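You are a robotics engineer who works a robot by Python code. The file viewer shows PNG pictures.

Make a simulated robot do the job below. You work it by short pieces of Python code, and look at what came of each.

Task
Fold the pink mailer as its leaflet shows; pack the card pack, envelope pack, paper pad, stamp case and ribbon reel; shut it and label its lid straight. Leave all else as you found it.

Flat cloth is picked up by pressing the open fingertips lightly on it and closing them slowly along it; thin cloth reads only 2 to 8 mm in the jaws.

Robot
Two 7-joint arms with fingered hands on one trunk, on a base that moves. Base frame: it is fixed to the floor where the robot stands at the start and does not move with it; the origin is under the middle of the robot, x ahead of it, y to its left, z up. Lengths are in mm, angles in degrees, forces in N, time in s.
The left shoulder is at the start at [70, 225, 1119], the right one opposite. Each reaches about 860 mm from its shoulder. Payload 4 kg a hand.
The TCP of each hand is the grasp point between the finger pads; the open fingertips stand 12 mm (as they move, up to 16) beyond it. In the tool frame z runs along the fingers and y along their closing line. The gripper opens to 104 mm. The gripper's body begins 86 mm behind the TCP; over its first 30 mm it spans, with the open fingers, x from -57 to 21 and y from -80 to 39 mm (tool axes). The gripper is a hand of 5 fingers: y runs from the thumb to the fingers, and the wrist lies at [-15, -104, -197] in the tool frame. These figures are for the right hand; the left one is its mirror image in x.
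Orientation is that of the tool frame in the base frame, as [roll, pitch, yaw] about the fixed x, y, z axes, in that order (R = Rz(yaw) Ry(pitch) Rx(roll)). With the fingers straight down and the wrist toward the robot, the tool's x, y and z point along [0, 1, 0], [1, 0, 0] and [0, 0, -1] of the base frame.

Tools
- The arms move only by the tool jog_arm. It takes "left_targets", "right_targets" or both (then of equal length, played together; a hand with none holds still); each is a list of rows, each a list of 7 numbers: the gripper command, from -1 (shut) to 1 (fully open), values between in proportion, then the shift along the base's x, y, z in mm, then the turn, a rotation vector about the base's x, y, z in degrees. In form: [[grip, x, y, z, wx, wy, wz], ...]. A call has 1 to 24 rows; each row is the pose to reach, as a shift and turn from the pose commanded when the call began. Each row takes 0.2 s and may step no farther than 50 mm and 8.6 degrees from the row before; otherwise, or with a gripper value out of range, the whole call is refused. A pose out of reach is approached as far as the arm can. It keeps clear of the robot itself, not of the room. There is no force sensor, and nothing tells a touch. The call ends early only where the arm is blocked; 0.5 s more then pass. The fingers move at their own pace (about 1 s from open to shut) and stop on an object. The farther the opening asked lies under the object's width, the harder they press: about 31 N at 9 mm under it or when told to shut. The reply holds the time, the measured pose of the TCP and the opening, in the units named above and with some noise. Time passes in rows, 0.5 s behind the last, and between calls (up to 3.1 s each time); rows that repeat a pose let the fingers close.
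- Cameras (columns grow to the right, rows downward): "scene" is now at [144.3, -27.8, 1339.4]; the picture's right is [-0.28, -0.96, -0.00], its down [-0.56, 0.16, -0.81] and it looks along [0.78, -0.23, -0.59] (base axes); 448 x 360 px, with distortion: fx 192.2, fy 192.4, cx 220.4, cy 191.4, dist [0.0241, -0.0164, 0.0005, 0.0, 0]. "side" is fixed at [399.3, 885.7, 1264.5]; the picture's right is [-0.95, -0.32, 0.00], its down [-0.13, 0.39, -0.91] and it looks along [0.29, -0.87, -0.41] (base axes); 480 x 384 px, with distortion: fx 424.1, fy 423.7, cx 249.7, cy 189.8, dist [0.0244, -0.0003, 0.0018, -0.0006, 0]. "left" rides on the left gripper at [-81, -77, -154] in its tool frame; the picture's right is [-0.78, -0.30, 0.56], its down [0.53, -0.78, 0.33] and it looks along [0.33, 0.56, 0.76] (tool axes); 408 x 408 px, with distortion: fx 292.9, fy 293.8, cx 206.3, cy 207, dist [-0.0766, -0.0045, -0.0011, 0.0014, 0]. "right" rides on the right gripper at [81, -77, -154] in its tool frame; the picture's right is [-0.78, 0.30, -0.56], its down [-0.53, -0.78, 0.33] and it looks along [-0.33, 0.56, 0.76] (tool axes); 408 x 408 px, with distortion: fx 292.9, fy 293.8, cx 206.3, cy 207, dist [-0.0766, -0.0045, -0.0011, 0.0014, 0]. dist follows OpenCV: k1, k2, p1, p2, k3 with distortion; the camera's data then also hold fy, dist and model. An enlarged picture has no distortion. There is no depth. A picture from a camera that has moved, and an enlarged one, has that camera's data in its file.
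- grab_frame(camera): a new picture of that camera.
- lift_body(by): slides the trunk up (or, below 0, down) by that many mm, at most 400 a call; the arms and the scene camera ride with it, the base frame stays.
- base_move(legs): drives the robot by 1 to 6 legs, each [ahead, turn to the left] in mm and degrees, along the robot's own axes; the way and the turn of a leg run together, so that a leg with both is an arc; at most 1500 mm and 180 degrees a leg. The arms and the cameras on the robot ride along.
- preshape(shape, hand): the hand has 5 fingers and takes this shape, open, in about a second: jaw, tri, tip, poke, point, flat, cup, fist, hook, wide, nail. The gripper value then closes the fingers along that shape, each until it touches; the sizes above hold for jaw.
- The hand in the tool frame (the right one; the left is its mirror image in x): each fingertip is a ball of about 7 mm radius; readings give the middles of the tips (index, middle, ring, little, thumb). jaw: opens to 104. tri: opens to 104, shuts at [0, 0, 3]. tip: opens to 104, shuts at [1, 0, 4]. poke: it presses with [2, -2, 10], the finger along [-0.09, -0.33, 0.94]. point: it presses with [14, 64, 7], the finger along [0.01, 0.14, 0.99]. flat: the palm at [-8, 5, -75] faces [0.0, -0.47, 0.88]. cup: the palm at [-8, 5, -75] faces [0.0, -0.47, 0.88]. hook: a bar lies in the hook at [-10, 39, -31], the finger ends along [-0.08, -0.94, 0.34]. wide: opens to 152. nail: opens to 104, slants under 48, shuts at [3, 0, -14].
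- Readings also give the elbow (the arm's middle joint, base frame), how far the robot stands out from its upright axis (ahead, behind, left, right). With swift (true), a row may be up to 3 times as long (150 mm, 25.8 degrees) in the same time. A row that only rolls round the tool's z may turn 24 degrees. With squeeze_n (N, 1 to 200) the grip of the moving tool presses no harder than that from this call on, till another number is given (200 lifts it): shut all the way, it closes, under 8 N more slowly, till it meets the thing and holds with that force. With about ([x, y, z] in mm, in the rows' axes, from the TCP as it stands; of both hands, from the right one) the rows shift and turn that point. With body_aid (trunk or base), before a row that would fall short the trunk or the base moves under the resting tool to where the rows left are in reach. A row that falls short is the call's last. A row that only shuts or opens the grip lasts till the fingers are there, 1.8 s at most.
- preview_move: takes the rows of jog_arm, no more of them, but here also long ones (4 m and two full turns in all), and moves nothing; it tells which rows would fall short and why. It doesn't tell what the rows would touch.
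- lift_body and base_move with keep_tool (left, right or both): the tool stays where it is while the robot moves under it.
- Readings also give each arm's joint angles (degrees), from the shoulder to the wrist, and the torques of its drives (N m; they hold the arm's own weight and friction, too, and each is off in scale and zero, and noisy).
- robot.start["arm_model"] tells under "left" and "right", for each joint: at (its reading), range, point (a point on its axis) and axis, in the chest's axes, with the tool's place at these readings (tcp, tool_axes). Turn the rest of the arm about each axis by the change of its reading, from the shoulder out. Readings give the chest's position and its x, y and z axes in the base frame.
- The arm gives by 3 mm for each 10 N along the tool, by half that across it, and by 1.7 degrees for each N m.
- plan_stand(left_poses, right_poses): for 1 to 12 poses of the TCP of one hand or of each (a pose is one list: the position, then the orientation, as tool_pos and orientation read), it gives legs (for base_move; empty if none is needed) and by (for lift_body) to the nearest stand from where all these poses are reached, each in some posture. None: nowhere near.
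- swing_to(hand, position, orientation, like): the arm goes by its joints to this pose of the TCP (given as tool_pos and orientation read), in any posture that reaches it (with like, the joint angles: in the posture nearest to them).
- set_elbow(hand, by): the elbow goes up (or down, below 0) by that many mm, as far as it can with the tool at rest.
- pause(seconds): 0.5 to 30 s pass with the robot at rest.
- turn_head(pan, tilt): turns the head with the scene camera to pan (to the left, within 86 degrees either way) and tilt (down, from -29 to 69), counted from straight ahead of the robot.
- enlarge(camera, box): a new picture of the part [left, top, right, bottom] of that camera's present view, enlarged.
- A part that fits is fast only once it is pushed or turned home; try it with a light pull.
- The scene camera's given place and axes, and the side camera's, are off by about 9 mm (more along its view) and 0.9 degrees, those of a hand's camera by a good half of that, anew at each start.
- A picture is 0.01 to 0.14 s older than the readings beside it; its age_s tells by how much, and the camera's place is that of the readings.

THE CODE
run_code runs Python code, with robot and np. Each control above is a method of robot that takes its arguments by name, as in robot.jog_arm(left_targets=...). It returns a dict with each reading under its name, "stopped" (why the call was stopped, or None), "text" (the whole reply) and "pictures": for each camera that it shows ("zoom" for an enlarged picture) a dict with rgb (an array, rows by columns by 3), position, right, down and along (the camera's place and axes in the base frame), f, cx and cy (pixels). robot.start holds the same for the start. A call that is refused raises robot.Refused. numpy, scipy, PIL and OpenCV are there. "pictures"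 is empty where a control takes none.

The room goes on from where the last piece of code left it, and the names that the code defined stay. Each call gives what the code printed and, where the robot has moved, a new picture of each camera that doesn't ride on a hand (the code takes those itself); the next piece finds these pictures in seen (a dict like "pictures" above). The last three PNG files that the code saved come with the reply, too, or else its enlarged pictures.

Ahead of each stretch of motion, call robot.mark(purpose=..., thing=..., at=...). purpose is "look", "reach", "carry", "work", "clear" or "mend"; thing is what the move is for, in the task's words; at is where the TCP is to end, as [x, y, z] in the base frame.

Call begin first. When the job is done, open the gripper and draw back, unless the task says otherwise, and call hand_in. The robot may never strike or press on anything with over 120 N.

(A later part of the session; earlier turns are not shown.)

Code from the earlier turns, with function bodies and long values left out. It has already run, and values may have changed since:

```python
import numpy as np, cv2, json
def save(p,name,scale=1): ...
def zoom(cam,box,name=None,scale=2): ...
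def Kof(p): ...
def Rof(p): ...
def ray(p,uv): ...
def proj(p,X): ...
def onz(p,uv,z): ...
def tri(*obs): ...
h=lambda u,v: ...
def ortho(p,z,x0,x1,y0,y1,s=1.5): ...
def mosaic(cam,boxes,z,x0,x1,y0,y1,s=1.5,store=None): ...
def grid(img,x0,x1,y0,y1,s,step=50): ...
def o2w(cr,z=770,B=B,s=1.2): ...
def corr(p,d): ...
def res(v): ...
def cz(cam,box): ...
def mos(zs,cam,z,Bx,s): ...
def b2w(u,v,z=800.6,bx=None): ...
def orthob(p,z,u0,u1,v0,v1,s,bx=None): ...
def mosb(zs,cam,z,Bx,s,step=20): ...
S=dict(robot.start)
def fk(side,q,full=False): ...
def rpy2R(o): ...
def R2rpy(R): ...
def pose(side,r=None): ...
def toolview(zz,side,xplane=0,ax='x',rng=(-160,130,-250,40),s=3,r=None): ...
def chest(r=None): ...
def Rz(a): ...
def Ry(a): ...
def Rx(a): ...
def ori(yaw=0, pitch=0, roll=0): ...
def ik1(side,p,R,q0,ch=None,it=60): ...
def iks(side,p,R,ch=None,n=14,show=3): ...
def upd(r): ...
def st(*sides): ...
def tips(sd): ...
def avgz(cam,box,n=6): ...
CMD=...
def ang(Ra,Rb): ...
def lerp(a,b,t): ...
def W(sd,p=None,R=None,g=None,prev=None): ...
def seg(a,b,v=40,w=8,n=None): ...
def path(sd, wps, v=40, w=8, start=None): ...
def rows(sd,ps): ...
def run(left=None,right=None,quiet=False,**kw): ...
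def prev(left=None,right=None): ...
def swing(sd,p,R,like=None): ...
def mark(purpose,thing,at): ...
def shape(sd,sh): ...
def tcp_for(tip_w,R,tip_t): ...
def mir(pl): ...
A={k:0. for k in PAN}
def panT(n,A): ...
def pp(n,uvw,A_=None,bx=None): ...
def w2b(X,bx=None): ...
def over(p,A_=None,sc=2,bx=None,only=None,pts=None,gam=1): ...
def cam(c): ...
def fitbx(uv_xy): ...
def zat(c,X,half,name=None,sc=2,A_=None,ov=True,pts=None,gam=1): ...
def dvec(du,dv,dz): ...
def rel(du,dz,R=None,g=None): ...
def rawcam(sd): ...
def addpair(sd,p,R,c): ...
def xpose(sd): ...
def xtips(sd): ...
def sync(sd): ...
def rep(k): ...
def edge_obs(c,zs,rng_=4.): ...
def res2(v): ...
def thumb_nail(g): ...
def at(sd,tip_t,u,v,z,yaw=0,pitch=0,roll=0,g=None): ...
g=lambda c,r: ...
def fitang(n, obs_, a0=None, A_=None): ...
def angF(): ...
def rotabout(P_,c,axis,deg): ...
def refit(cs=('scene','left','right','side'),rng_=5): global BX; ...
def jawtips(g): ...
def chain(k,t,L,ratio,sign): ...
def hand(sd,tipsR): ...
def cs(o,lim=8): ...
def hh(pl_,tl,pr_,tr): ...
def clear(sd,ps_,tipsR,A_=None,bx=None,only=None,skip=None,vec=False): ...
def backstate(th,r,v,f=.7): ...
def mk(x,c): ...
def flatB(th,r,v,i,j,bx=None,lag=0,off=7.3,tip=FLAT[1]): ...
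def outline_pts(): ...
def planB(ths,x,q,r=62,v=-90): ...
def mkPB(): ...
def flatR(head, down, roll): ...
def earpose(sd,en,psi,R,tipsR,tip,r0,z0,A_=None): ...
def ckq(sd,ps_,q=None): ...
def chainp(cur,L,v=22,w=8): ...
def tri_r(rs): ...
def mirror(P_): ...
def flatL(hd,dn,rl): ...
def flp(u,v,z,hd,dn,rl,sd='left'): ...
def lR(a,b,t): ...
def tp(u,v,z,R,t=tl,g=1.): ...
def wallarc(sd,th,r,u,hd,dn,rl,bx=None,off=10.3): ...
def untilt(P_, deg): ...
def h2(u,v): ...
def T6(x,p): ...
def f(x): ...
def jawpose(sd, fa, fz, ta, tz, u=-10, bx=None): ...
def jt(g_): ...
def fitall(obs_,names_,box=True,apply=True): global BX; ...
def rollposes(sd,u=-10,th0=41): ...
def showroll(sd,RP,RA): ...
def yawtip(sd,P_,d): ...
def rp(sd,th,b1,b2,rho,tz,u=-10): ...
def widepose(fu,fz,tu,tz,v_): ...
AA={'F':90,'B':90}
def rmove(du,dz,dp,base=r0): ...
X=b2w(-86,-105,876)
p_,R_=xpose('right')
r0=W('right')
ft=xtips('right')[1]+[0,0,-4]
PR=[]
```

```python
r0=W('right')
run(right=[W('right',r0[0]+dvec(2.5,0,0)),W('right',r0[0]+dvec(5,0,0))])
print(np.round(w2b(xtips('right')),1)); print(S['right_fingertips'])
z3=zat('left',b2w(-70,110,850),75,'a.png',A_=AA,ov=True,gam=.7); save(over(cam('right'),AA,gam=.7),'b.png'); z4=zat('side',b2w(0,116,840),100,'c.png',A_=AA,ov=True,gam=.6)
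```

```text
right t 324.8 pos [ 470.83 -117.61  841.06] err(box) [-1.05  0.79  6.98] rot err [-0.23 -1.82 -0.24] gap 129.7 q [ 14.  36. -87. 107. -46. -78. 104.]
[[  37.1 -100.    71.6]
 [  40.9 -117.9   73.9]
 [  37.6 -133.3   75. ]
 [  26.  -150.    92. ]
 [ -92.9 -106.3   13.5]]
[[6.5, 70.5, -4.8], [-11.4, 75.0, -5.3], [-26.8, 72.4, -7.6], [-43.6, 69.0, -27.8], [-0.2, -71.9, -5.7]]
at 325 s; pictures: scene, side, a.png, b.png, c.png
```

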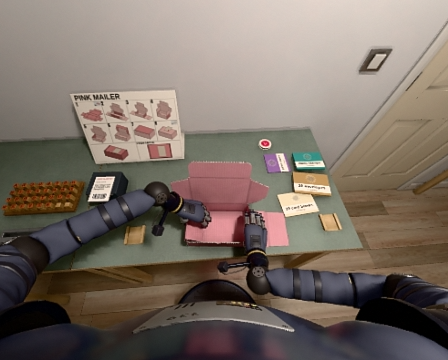

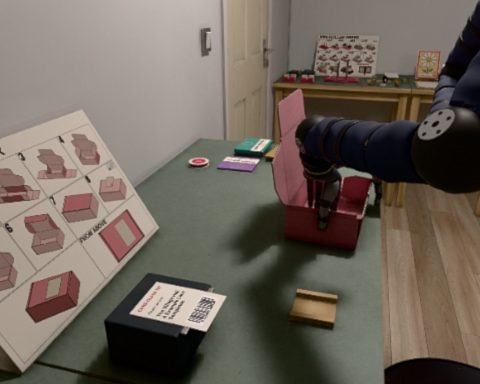

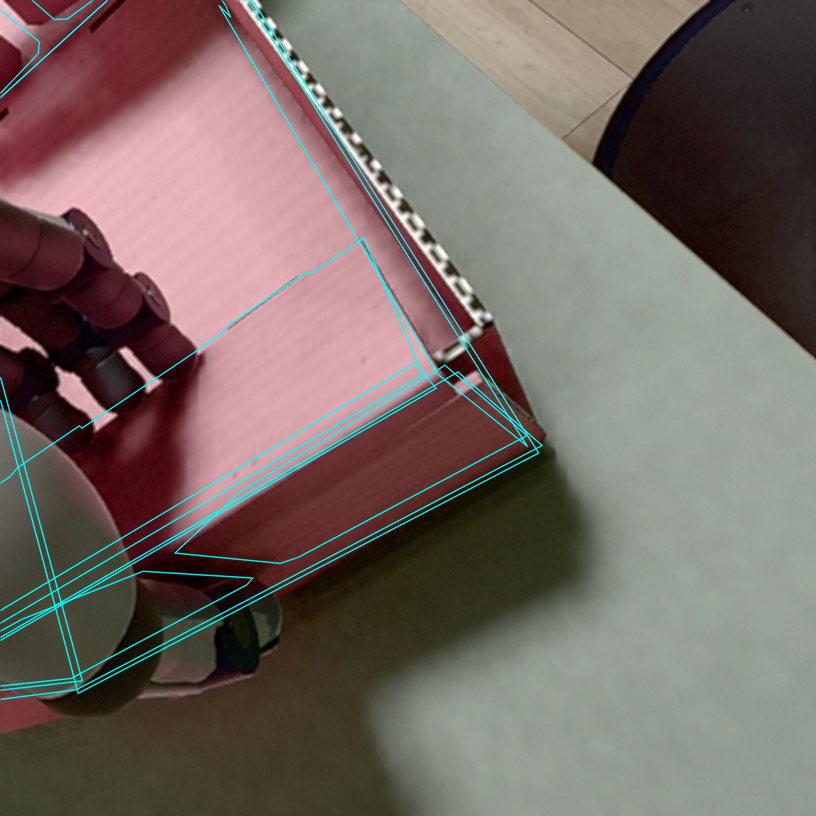

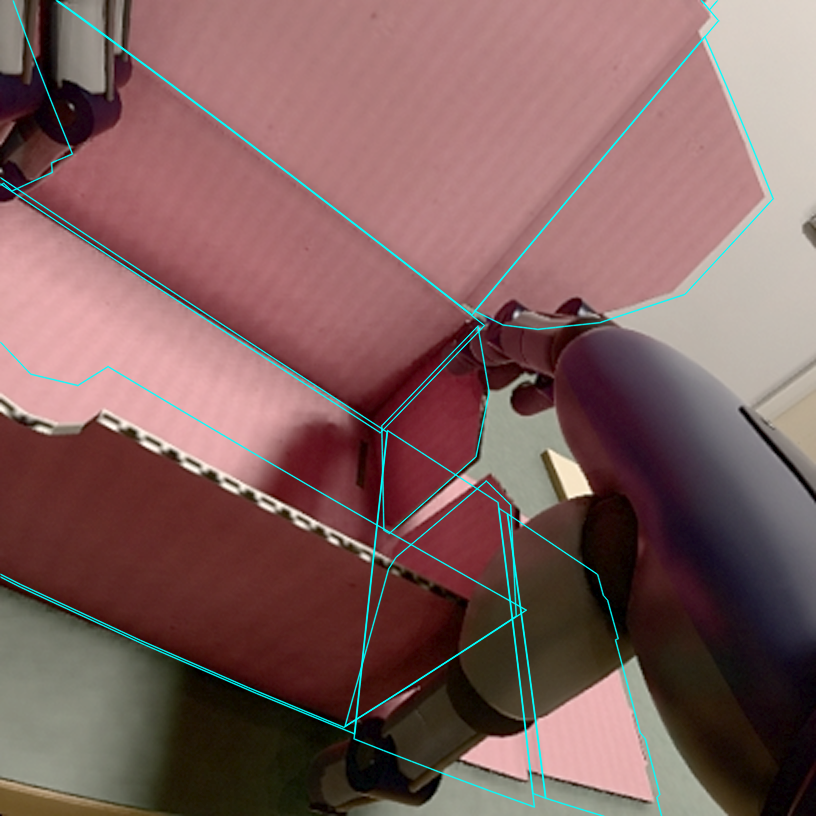

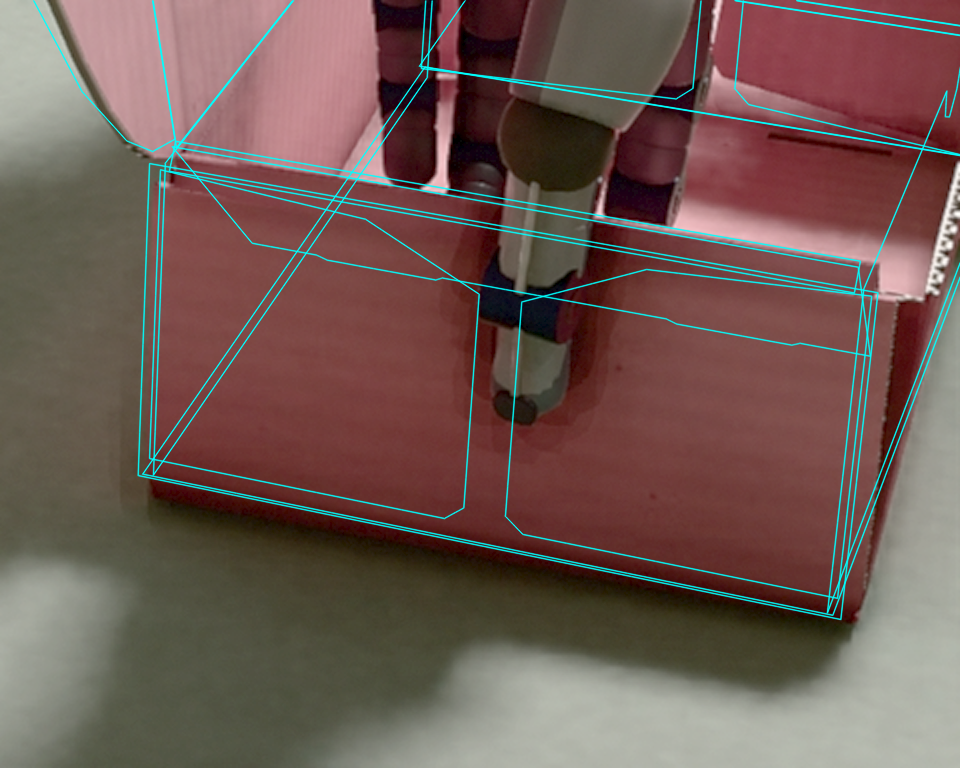

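```python
pr=cam('right'); pl=cam('left')
ob=[(z3,h2(487,320),'F',(-149.5,113,-1.5)),(z3,h2(547,437),'oL',(-76,116,-3)),(z3,h2(481,381),'oL',(-76,191.5,-3)),(z3,h2(362,240),'iL',(-69,271,-3)),(z3,h2(93,30),'base',(-24,-109.5)),
(z4,h2(925,297),'F',(-149.5,113,-3)),(z4,h2(897,300),'oL',(-76,191.5,-3)),(z4,h2(858,621),'oL',(-76,116,-3)),(z4,h2(151,499),'oL',(76,116,-3)),(z4,h2(162,186),'oL',(76,191.5,-3)),
(pr,h2(103,414),'F',(-149.5,-11,-1.5)),(pr,h2(362,441),'base',(55,-109.5)),(pr,h2(361,486),'base',(24,-109.5)),(pr,h2(651,801),'iR',(-69,-271)),(pl,h2(205,707),'oL',(76,116,-3))]
A.update({'F':85,'B':91}); fitall(ob,['F','oL','iL']); print(np.round(w2b(xtips('left')),1),np.round(w2b(CMD['left'][0]),1),CMD['left'][2])
```

```text
BX [505.4 -12.6  -1.5] {'F': np.float64(84.9), 'oL': np.float64(88.2), 'iL': np.float64(101.2)} res [ 0.9  1.9  1.3  1.4  1.1  1.2  0.9  0.6  2.1  2.3  3.5  3.5  2.1  3.6 58.4]
[[-14.4  60.8  41.8]
 [  2.   60.   42.4]
 [ 19.1  63.6  46.6]
 [ 33.6  61.   59.2]
 [ -6.2 126.4  46.1]] [-9.3 93.4 48.8] -0.06
at 325 s; pictures: none, as the robot has not moved
```

```python
fitall(ob[:-1],['F','oL','iL'])
RQ=[rp('left',90,36,97,57,45),rp('left',90,45,97,56,43),rp('left',90,58,96,53,39),rp('left',90,72,94,49,35)]
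RQ=[[P_[0]+dvec(0,1,0),P_[1],P_[2]] for P_ in RQ]
PL=chainp(CMD['left'],RQ,6,5); print(len(PL),[round(P_[2],2) for P_ in RQ])
mark('work','pink mailer: roll left inner panel',RQ[-1][0])
run(left=PL)
print(np.round(w2b(xtips('left')),1)); print(S['left_fingertips'])
AA={'oL':90,'sL':72,'iL':94}
z3=zat('left',b2w(-70,110,850),75,'a.png',A_=AA,ov=True,gam=.7); z2=zat('scene',b2w(-55,100,850),30,'b.png',A_=AA,ov=False,gam=.7); z4=zat('side',b2w(0,116,840),100,'c.png',A_=AA,ov=False,gam=.6)
```

```text
BX [505.2 -12.5  -1.5] {'F': np.float64(85.1), 'oL': np.float64(88.2), 'iL': np.float64(101.2)} res [0.9 2.1 1.6 1.6 1.1 1.2 0.6 0.5 1.9 2.  3.6 3.4 2.1 3.6]
7 [np.float64(-0.13), np.float64(-0.23), np.float64(-0.41), np.float64(-0.6)]
left t 326.7 pos [498.84  94.52 843.56] err(box) [ 0.86 -0.11  2.52] rot err [-0.16  0.25 -0.24] gap 22.1 q [ 30.  37. -64.  96.  65. -57. -47.]
[[-14.7  92.7  35.3]
 [  1.1  92.1  37.2]
 [ 18.6  90.6  38.4]
 [ 33.   89.1  50.5]
 [-10.4 118.7  40.9]]
[[-5.5, 14.7, 3.5], [10.3, 15.0, 1.5], [27.8, 16.3, 0.1], [42.2, 16.2, -12.2], [-1.3, -11.8, 1.1]]
at 327 s; pictures: scene, side, a.png, b.png, c.png
```

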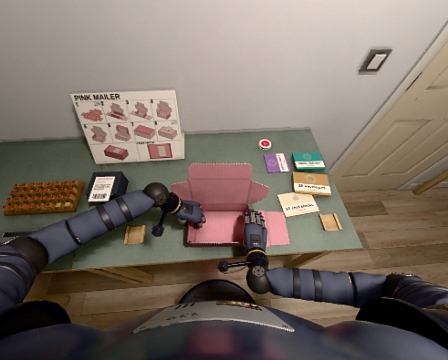

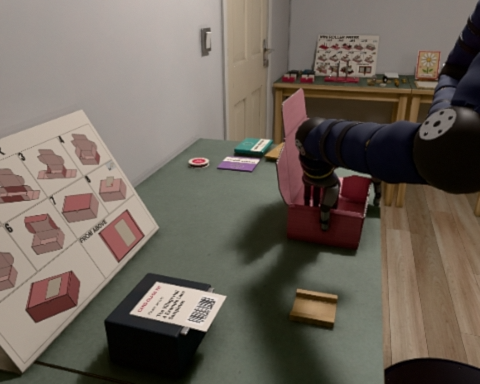

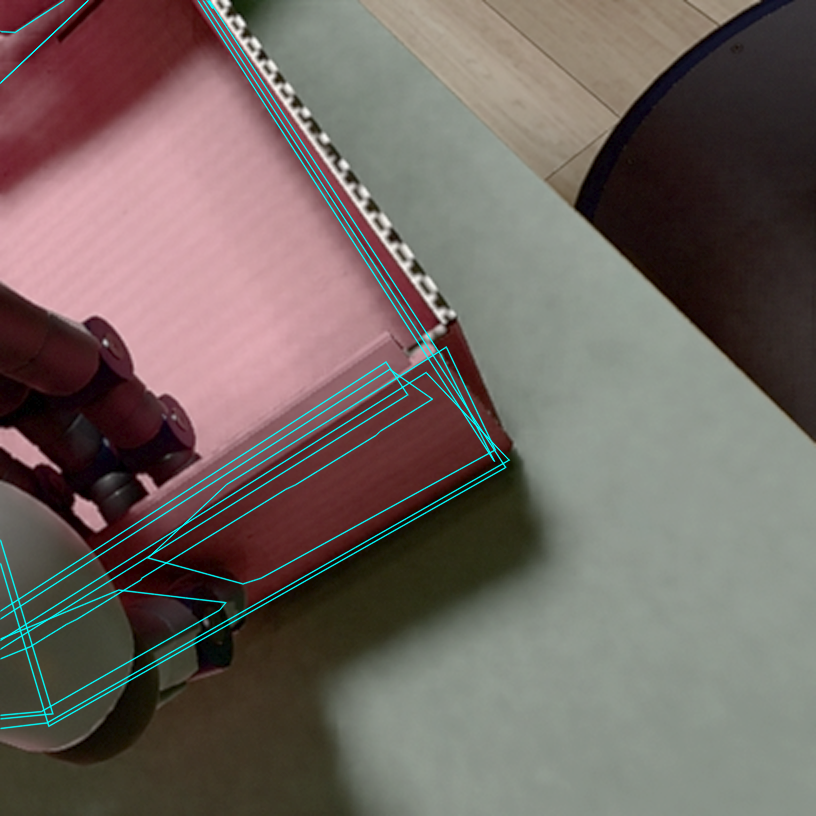

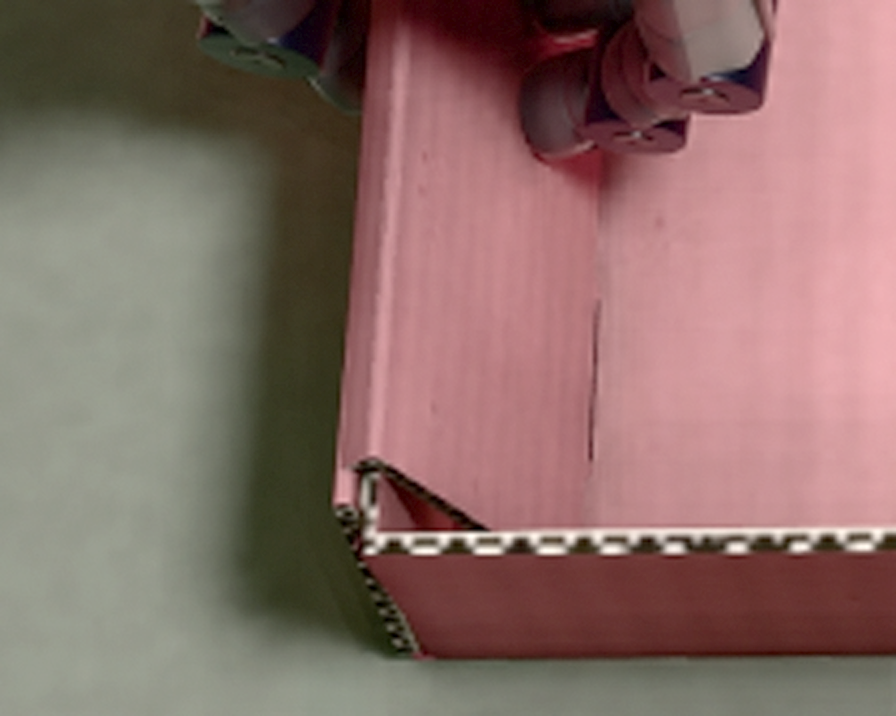

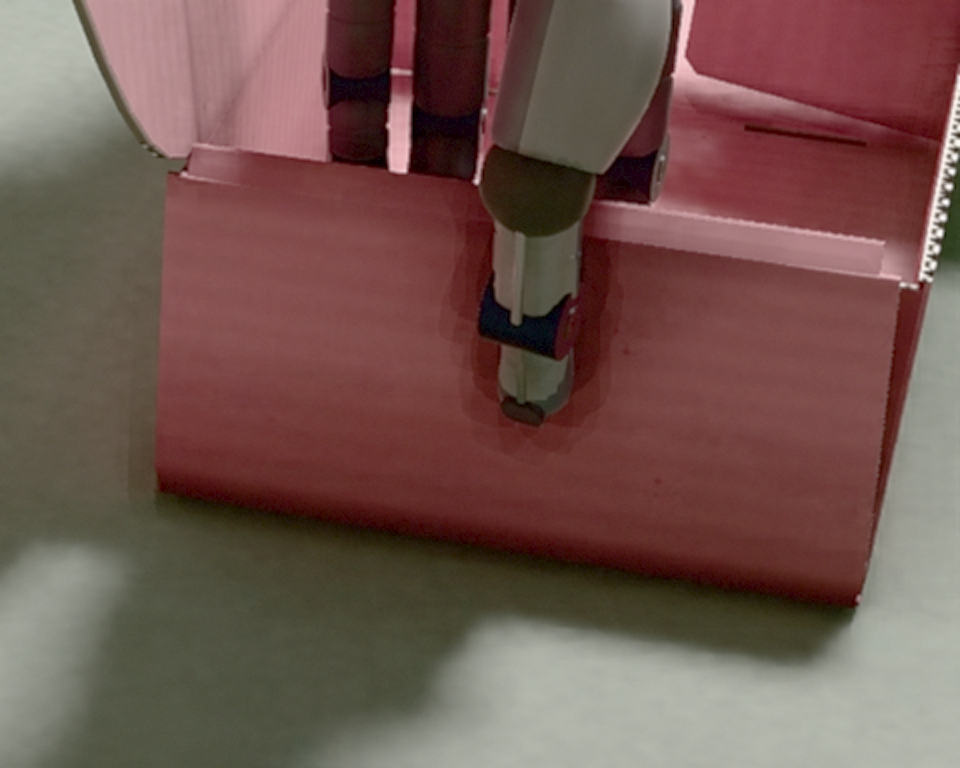

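```python
l0=W('left')
l1=W('left',l0[0]+dvec(0,2.5,0),None,-.72); l2=W('left',l0[0]+dvec(0,5,0),None,-1.); l3=W('left',l0[0]+dvec(0,5,-5),None,-1.)
run(left=[l1,l2,l2,l3,l3],squeeze_n=31)
print(np.round(w2b(xtips('left')),1)); print(S['left_fingertips'])
AA={'oL':90,'sL':90,'iL':90}
z3=zat('left',b2w(-70,110,850),60,'a.png',A_=AA,ov=False,gam=.7); z2=zat('scene',b2w(-45,100,830),34,'b.png',A_=AA,ov=False,gam=.7); z4=zat('side',b2w(0,116,840),100,'c.png',A_=AA,ov=False,gam=.6)
```

```text
left t 328.3 pos [500.04  96.25 841.19] err(box) [ 2.01 -3.35  5.15] rot err [-0.52  0.08  0.04] gap 14.7 q [ 29.  37. -64.  95.  66. -56. -48.]
[[-19.1  98.2  34. ]
 [  1.5  95.9  34.6]
 [ 19.3  97.5  38.6]
 [ 33.7  96.3  48.6]
 [ -9.5 119.   38.2]]
[[-11.1, 10.8, 3.0], [9.5, 13.0, 2.1], [27.3, 11.0, -1.7], [41.7, 11.1, -11.8], [-1.5, -10.3, 1.2]]
at 328 s; pictures: scene, side, a.png, b.png, c.png
```

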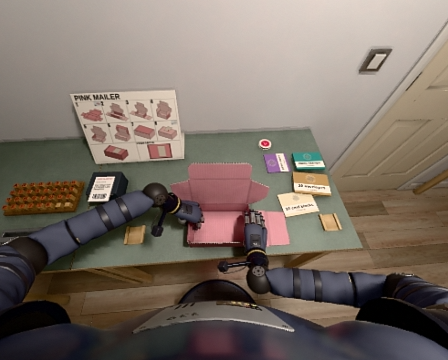

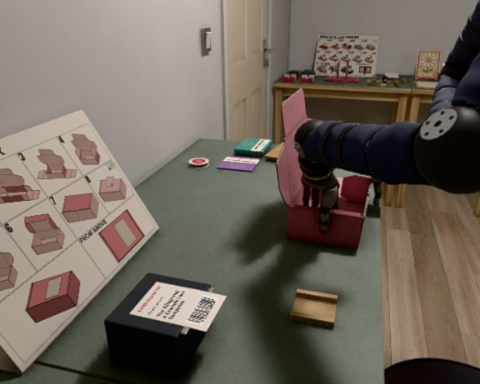

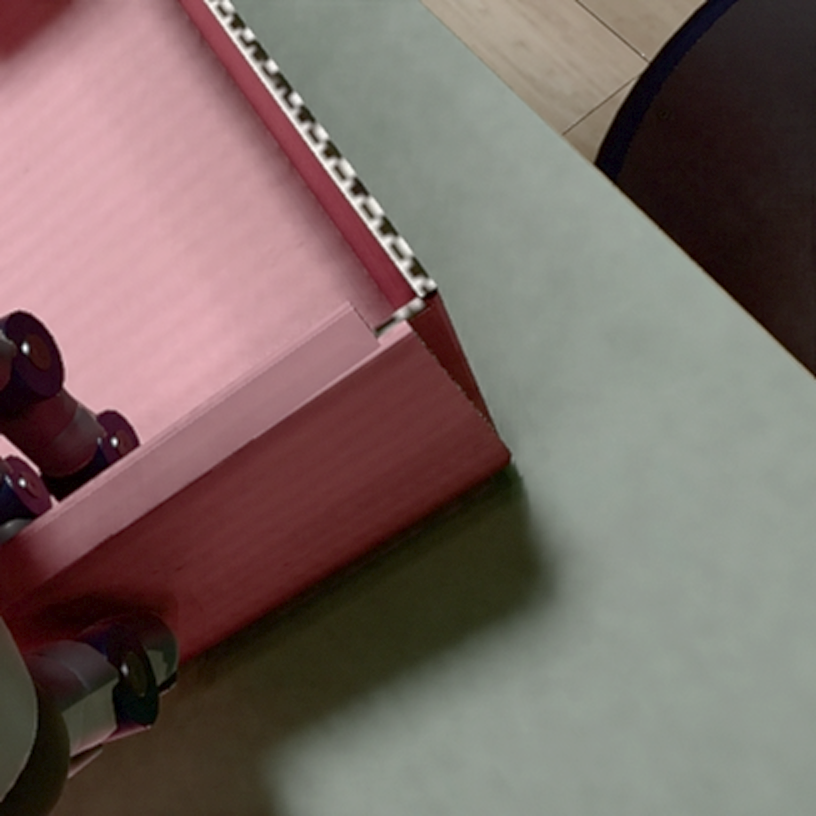

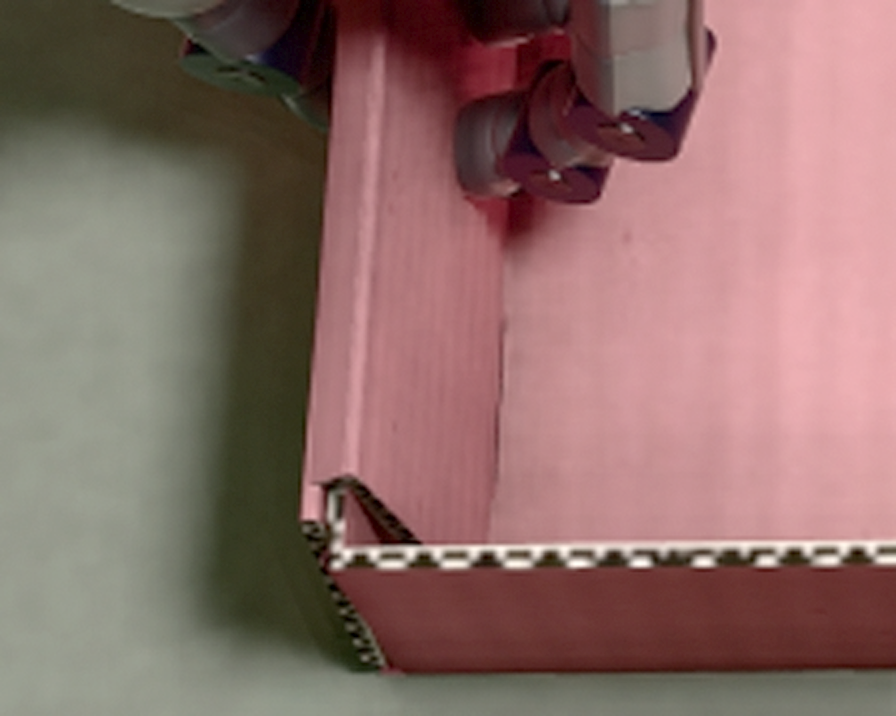

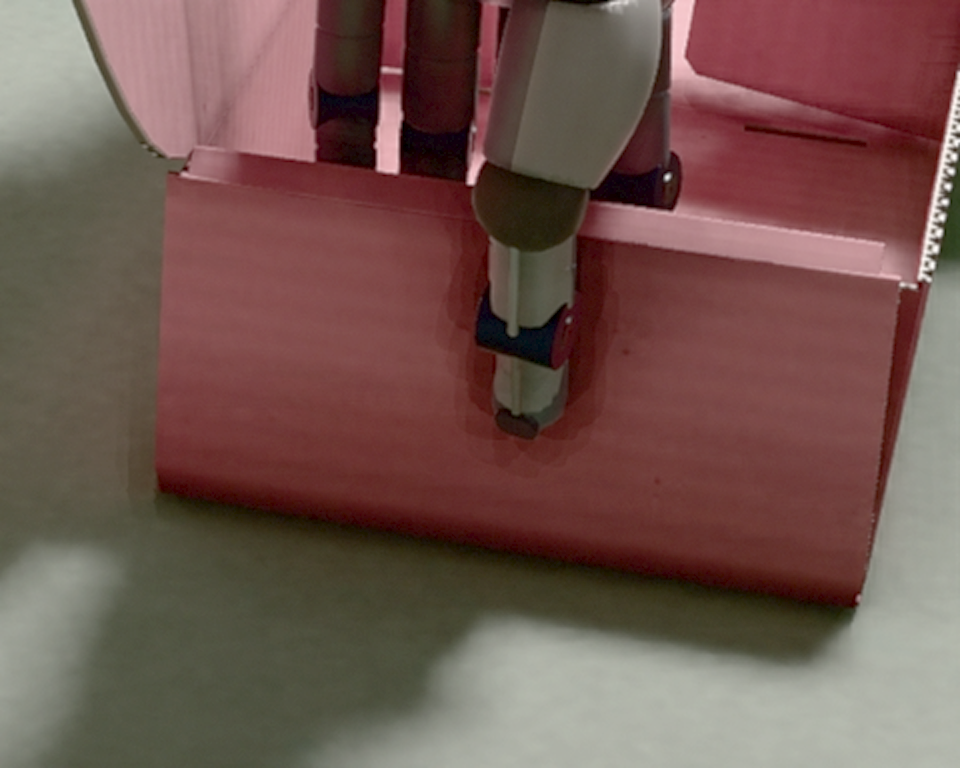

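```python
z2=zat('scene',b2w(-40,104,803),16,'a.png',ov=False,gam=.8); z5=zat('scene',b2w(-70,110,876),14,'b.png',ov=False,gam=.8); z4=zat('side',b2w(-68,110,876),16,'c.png',ov=False,gam=.6)
print(z2['f'],cam('scene')['position'])
```

```text
2725.0 [ 234.79   -4.71 1546.92]
at 328 s; pictures: a.png, b.png, c.png
```

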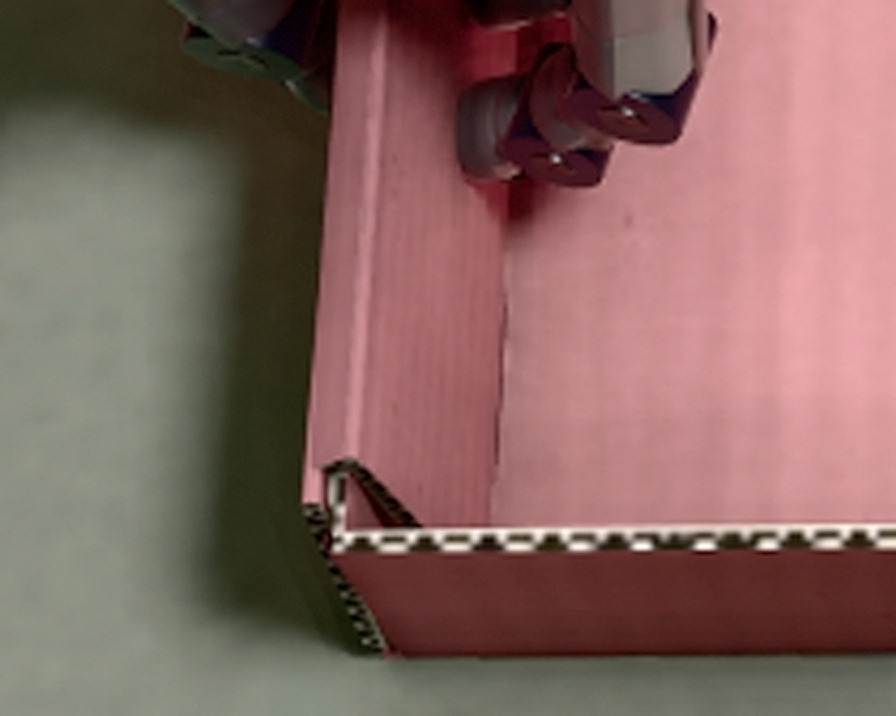

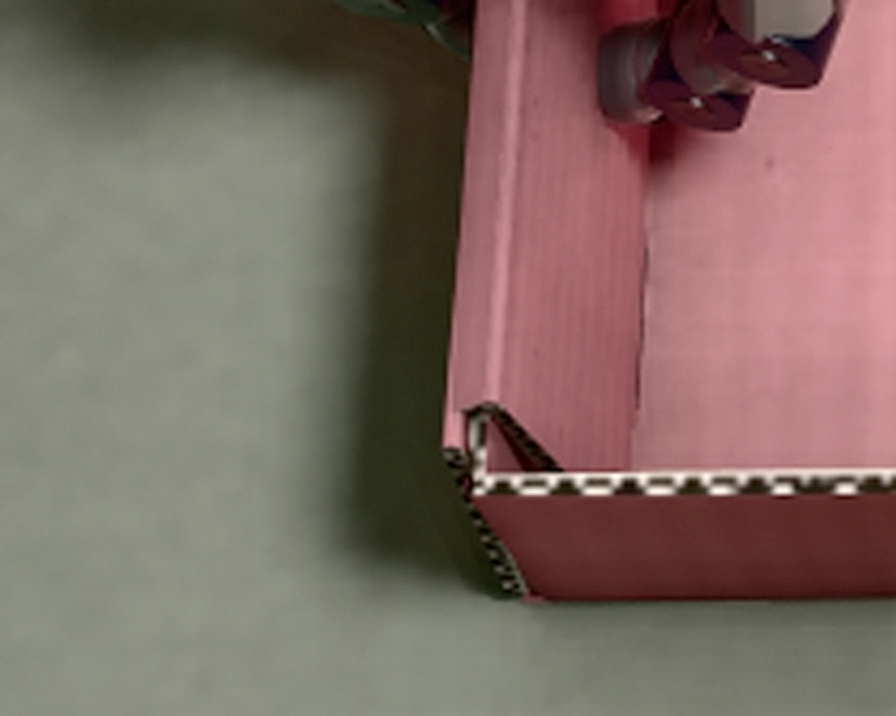

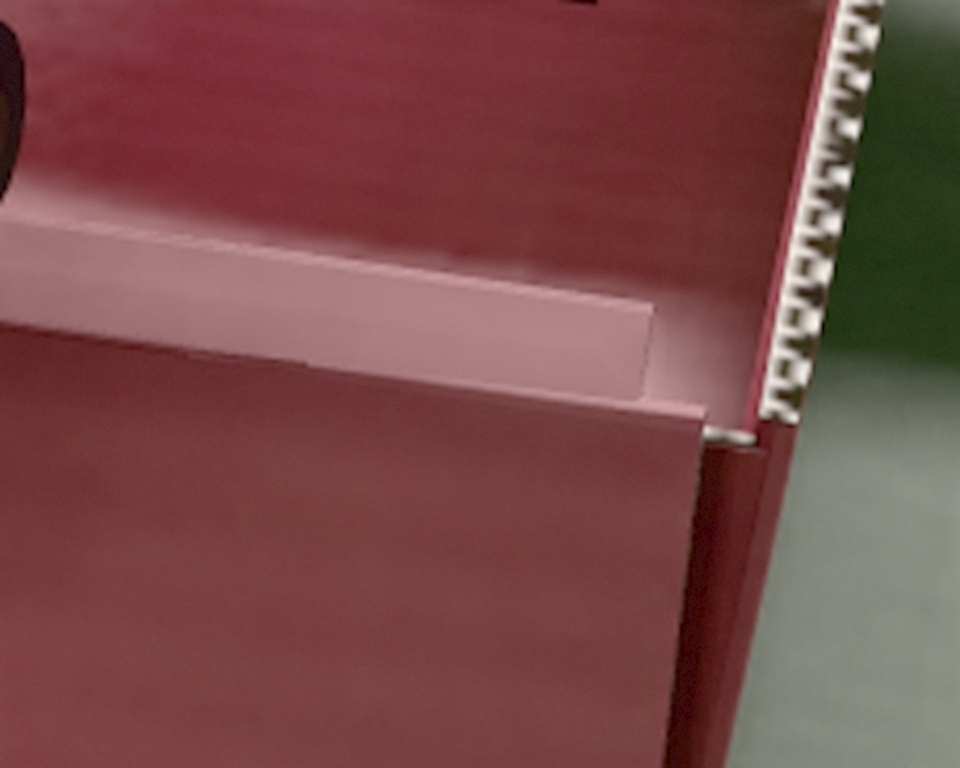

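```python
pL,RL=xpose('left'); l0=W('left')
b=pL+dvec(-2,0.5,0)
l1=[b,l0[1],-.74]; l2=[b+dvec(0,-1.5,-11),l0[1],-.70]; l3=[b+dvec(0,-1.5,-21),l0[1],-.70]; l4=[b+dvec(0,0.5,-21),l0[1],-1.]
run(left=[l1,l1,l2,l3,l4,l4,l4],squeeze_n=200)
print(np.round(w2b(xtips('left')),1)); print(S['left_fingertips'])
z2=zat('scene',b2w(-45,100,830),34,'a.png',ov=False,gam=.8); z4=zat('side',b2w(0,116,840),100,'b.png',A_=AA,ov=False,gam=.6); save(over(cam('right'),only=[],gam=.7),'c.png')
```

```text
left t 330.2 pos [498.9   98.06 821.37] err(box) [0.82 0.78 1.18] rot err [-0.25  0.18 -0.22] gap 10.3 q [ 28.  36. -65.  92.  65. -55. -50.]
[[-15.  101.2  13.6]
 [  2.1 100.9  15.3]
 [ 18.7 100.2  18.3]
 [ 33.1  98.3  29.1]
 [-10.  118.   18.2]]
[[-5.8, 9.7, 3.7], [11.3, 9.7, 1.9], [27.9, 10.0, -1.2], [42.3, 10.6, -12.2], [-0.9, -7.5, 1.1]]
at 330 s; pictures: scene, side, a.png, b.png, c.png
```

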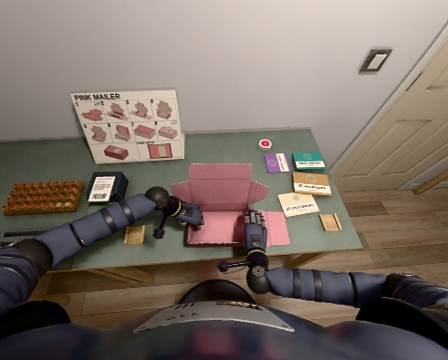

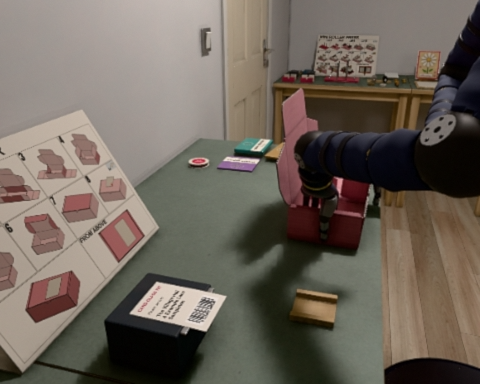

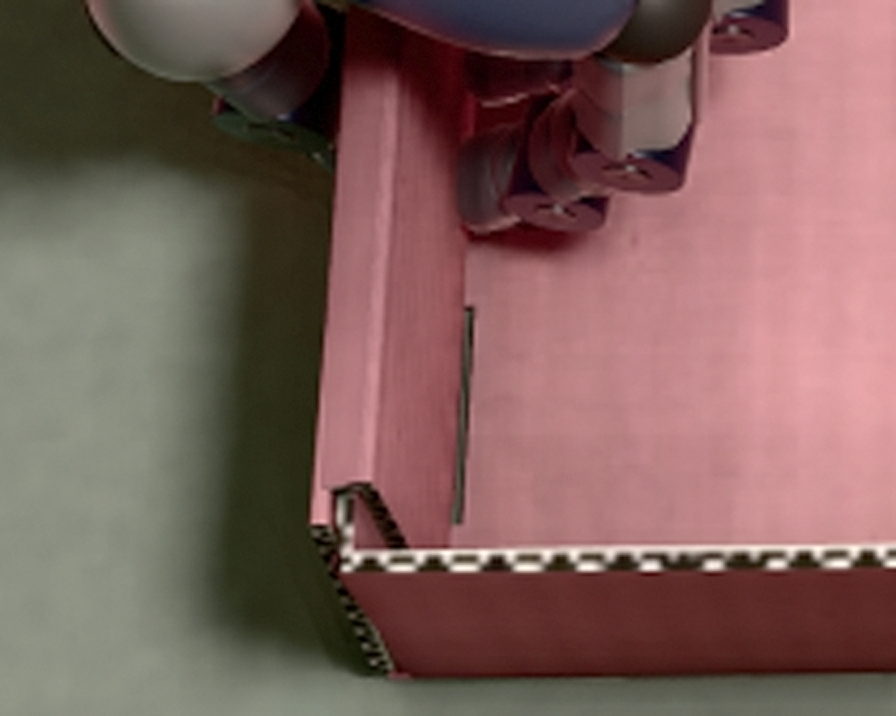

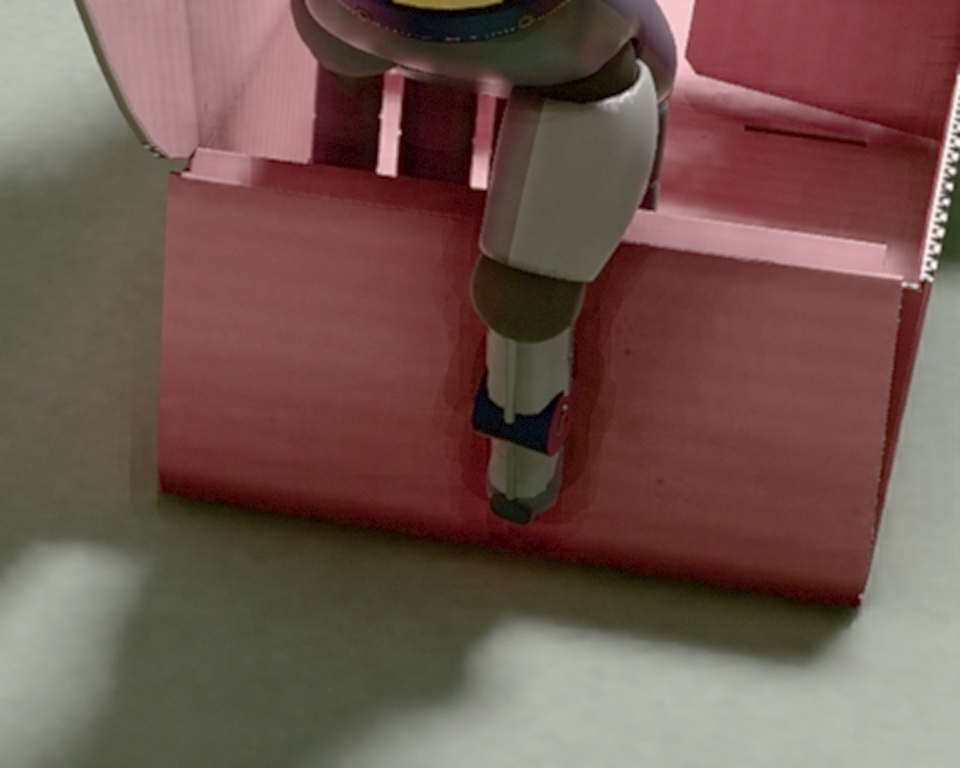

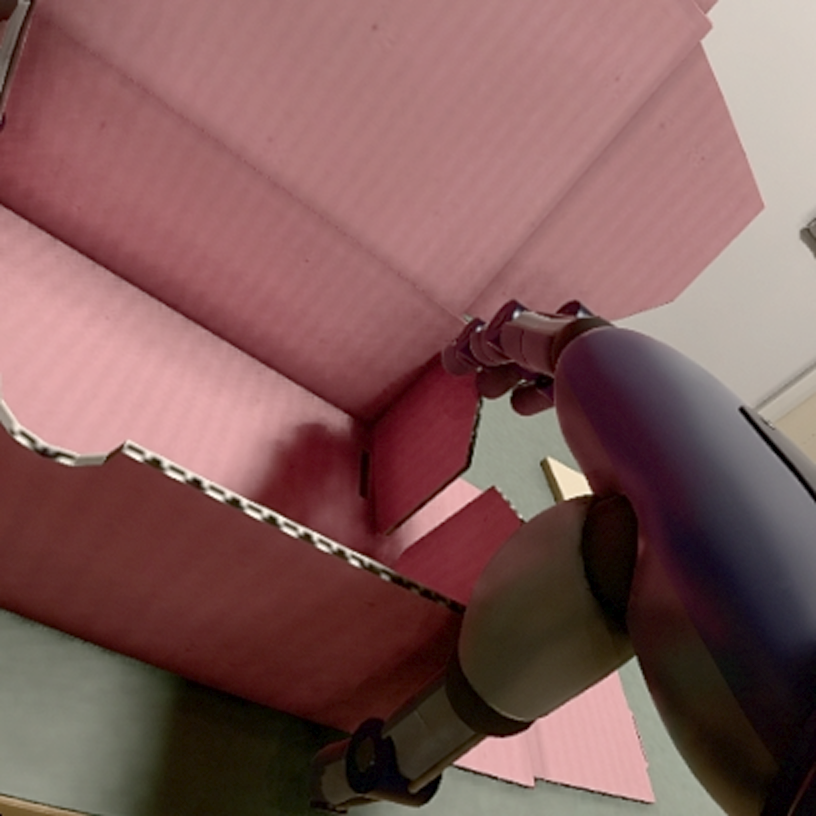

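```python
l0=W('left')
l1=W('left',l0[0]+dvec(0,0,-6),None,-1.)
run(left=[l1,l1,l1]); print(np.round(w2b(xtips('left')),1))
zz=zat('side',b2w(-68,110,876),16,'c.png',ov=False,gam=.6)
l2=W('left',l0[0]+dvec(0,0.5,0),None,-.55)
run(left=[W('left',l1[0],None,-.75),l2,l2]); print(np.round(w2b(xtips('left')),1))
z2=zat('scene',b2w(-45,100,830),34,'a.png',ov=False,gam=.8); z4=zat('side',b2w(-68,110,876),16,'b.png',ov=False,gam=.6)
```

```text
left t 331.4 pos [499.51  97.98 820.58] err(box) [1.43 0.72 6.38] rot err [-0.36  0.05 -0.19] gap 10.2 q [ 28.  35. -65.  91.  66. -55. -51.]
[[-16.3 100.9  13.5]
 [  2.7 100.9  14.5]
 [ 18.1 101.   17.6]
 [ 33.7  98.2  28.4]
 [-10.5 118.3  17. ]]
left t 332.7 pos [498.92  97.05 819.02] err(box) [ 0.86 -0.73 -1.17] rot err [-0.07  0.31 -0.23] gap 25.5 q [ 28.  36. -65.  92.  65. -55. -50.]
[[-15.4  88.8   9.9]
 [  1.7  89.9   9.7]
 [ 17.4  90.   14.1]
 [ 32.6  86.9  25.1]
 [ -9.2 128.7  15.4]]
at 333 s; pictures: scene, side, c.png, a.png, b.png
```

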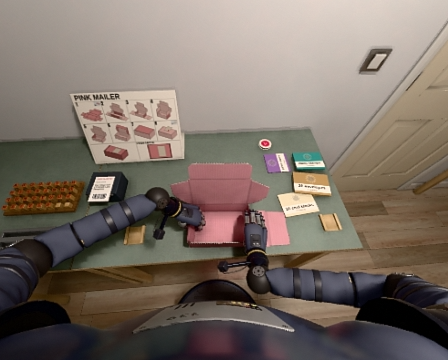

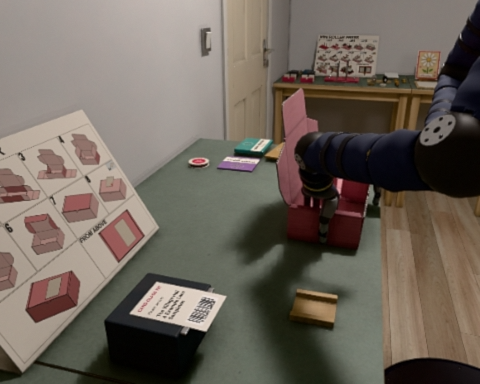

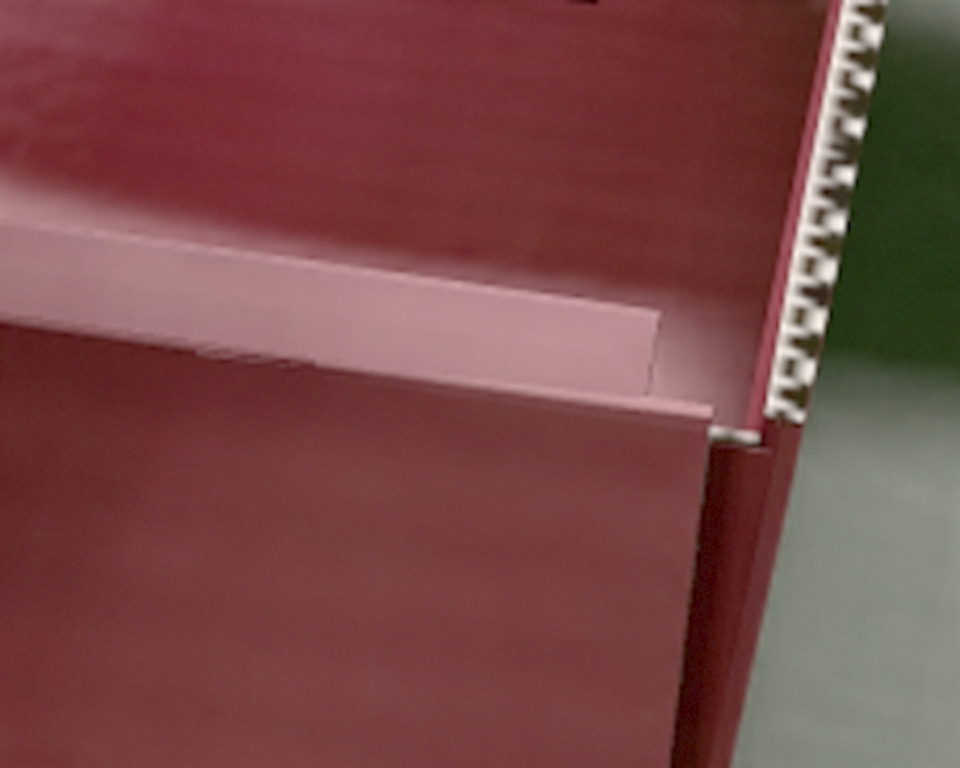

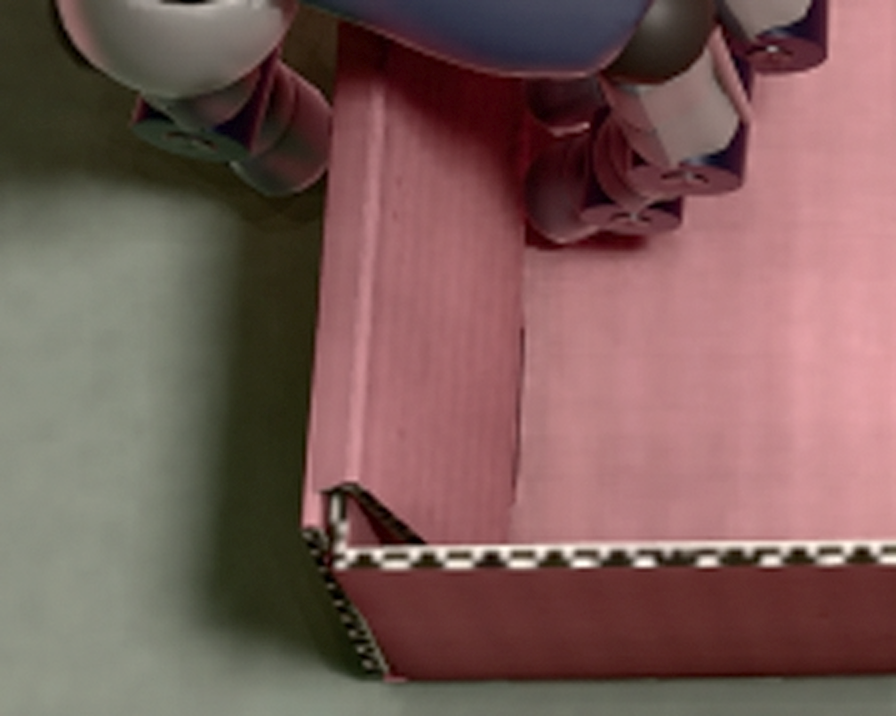

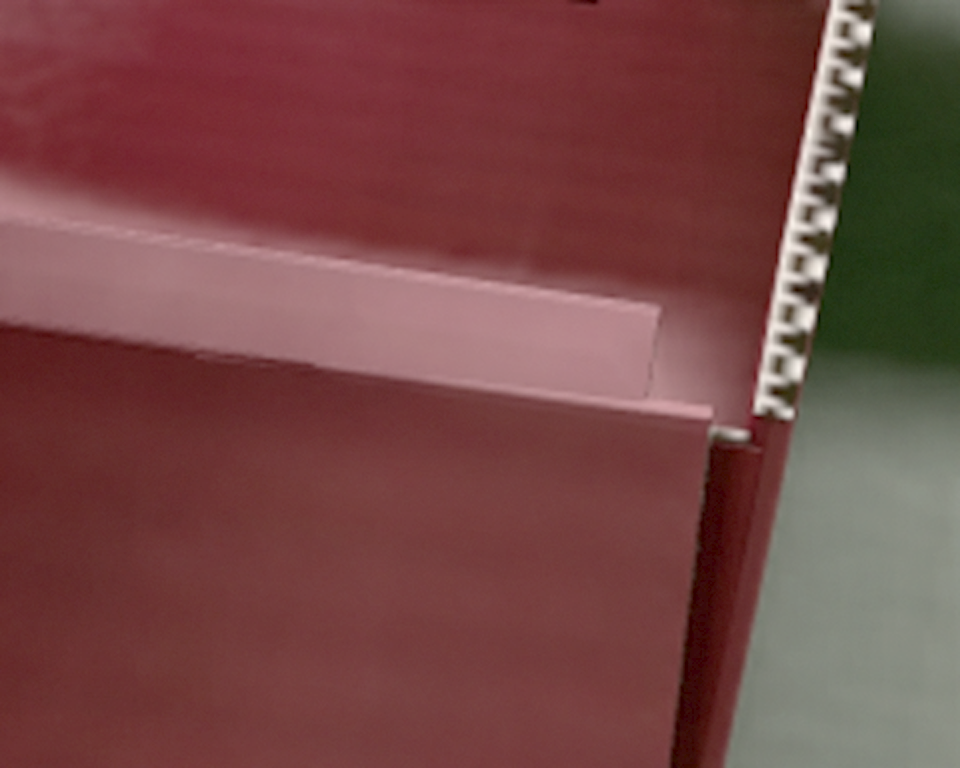

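```python
A.update({'oL':90,'sL':62,'iL':105})
z4=zat('side',b2w(0,116,840),100,'a.png',ov=True,gam=.6); save(over(cam('right'),gam=.7),'b.png'); save(over(cam('left'),gam=.7),'c.png')
print(np.round(w2b(xtips('right')),1))
```

```text
[[  34.7 -102.7   74.4]
 [  36.4 -119.8   74.6]
 [  33.7 -136.    77.9]
 [  21.3 -152.2   94.8]
 [ -94.6 -105.    14.4]]
at 333 s; pictures: a.png, b.png, c.png
```

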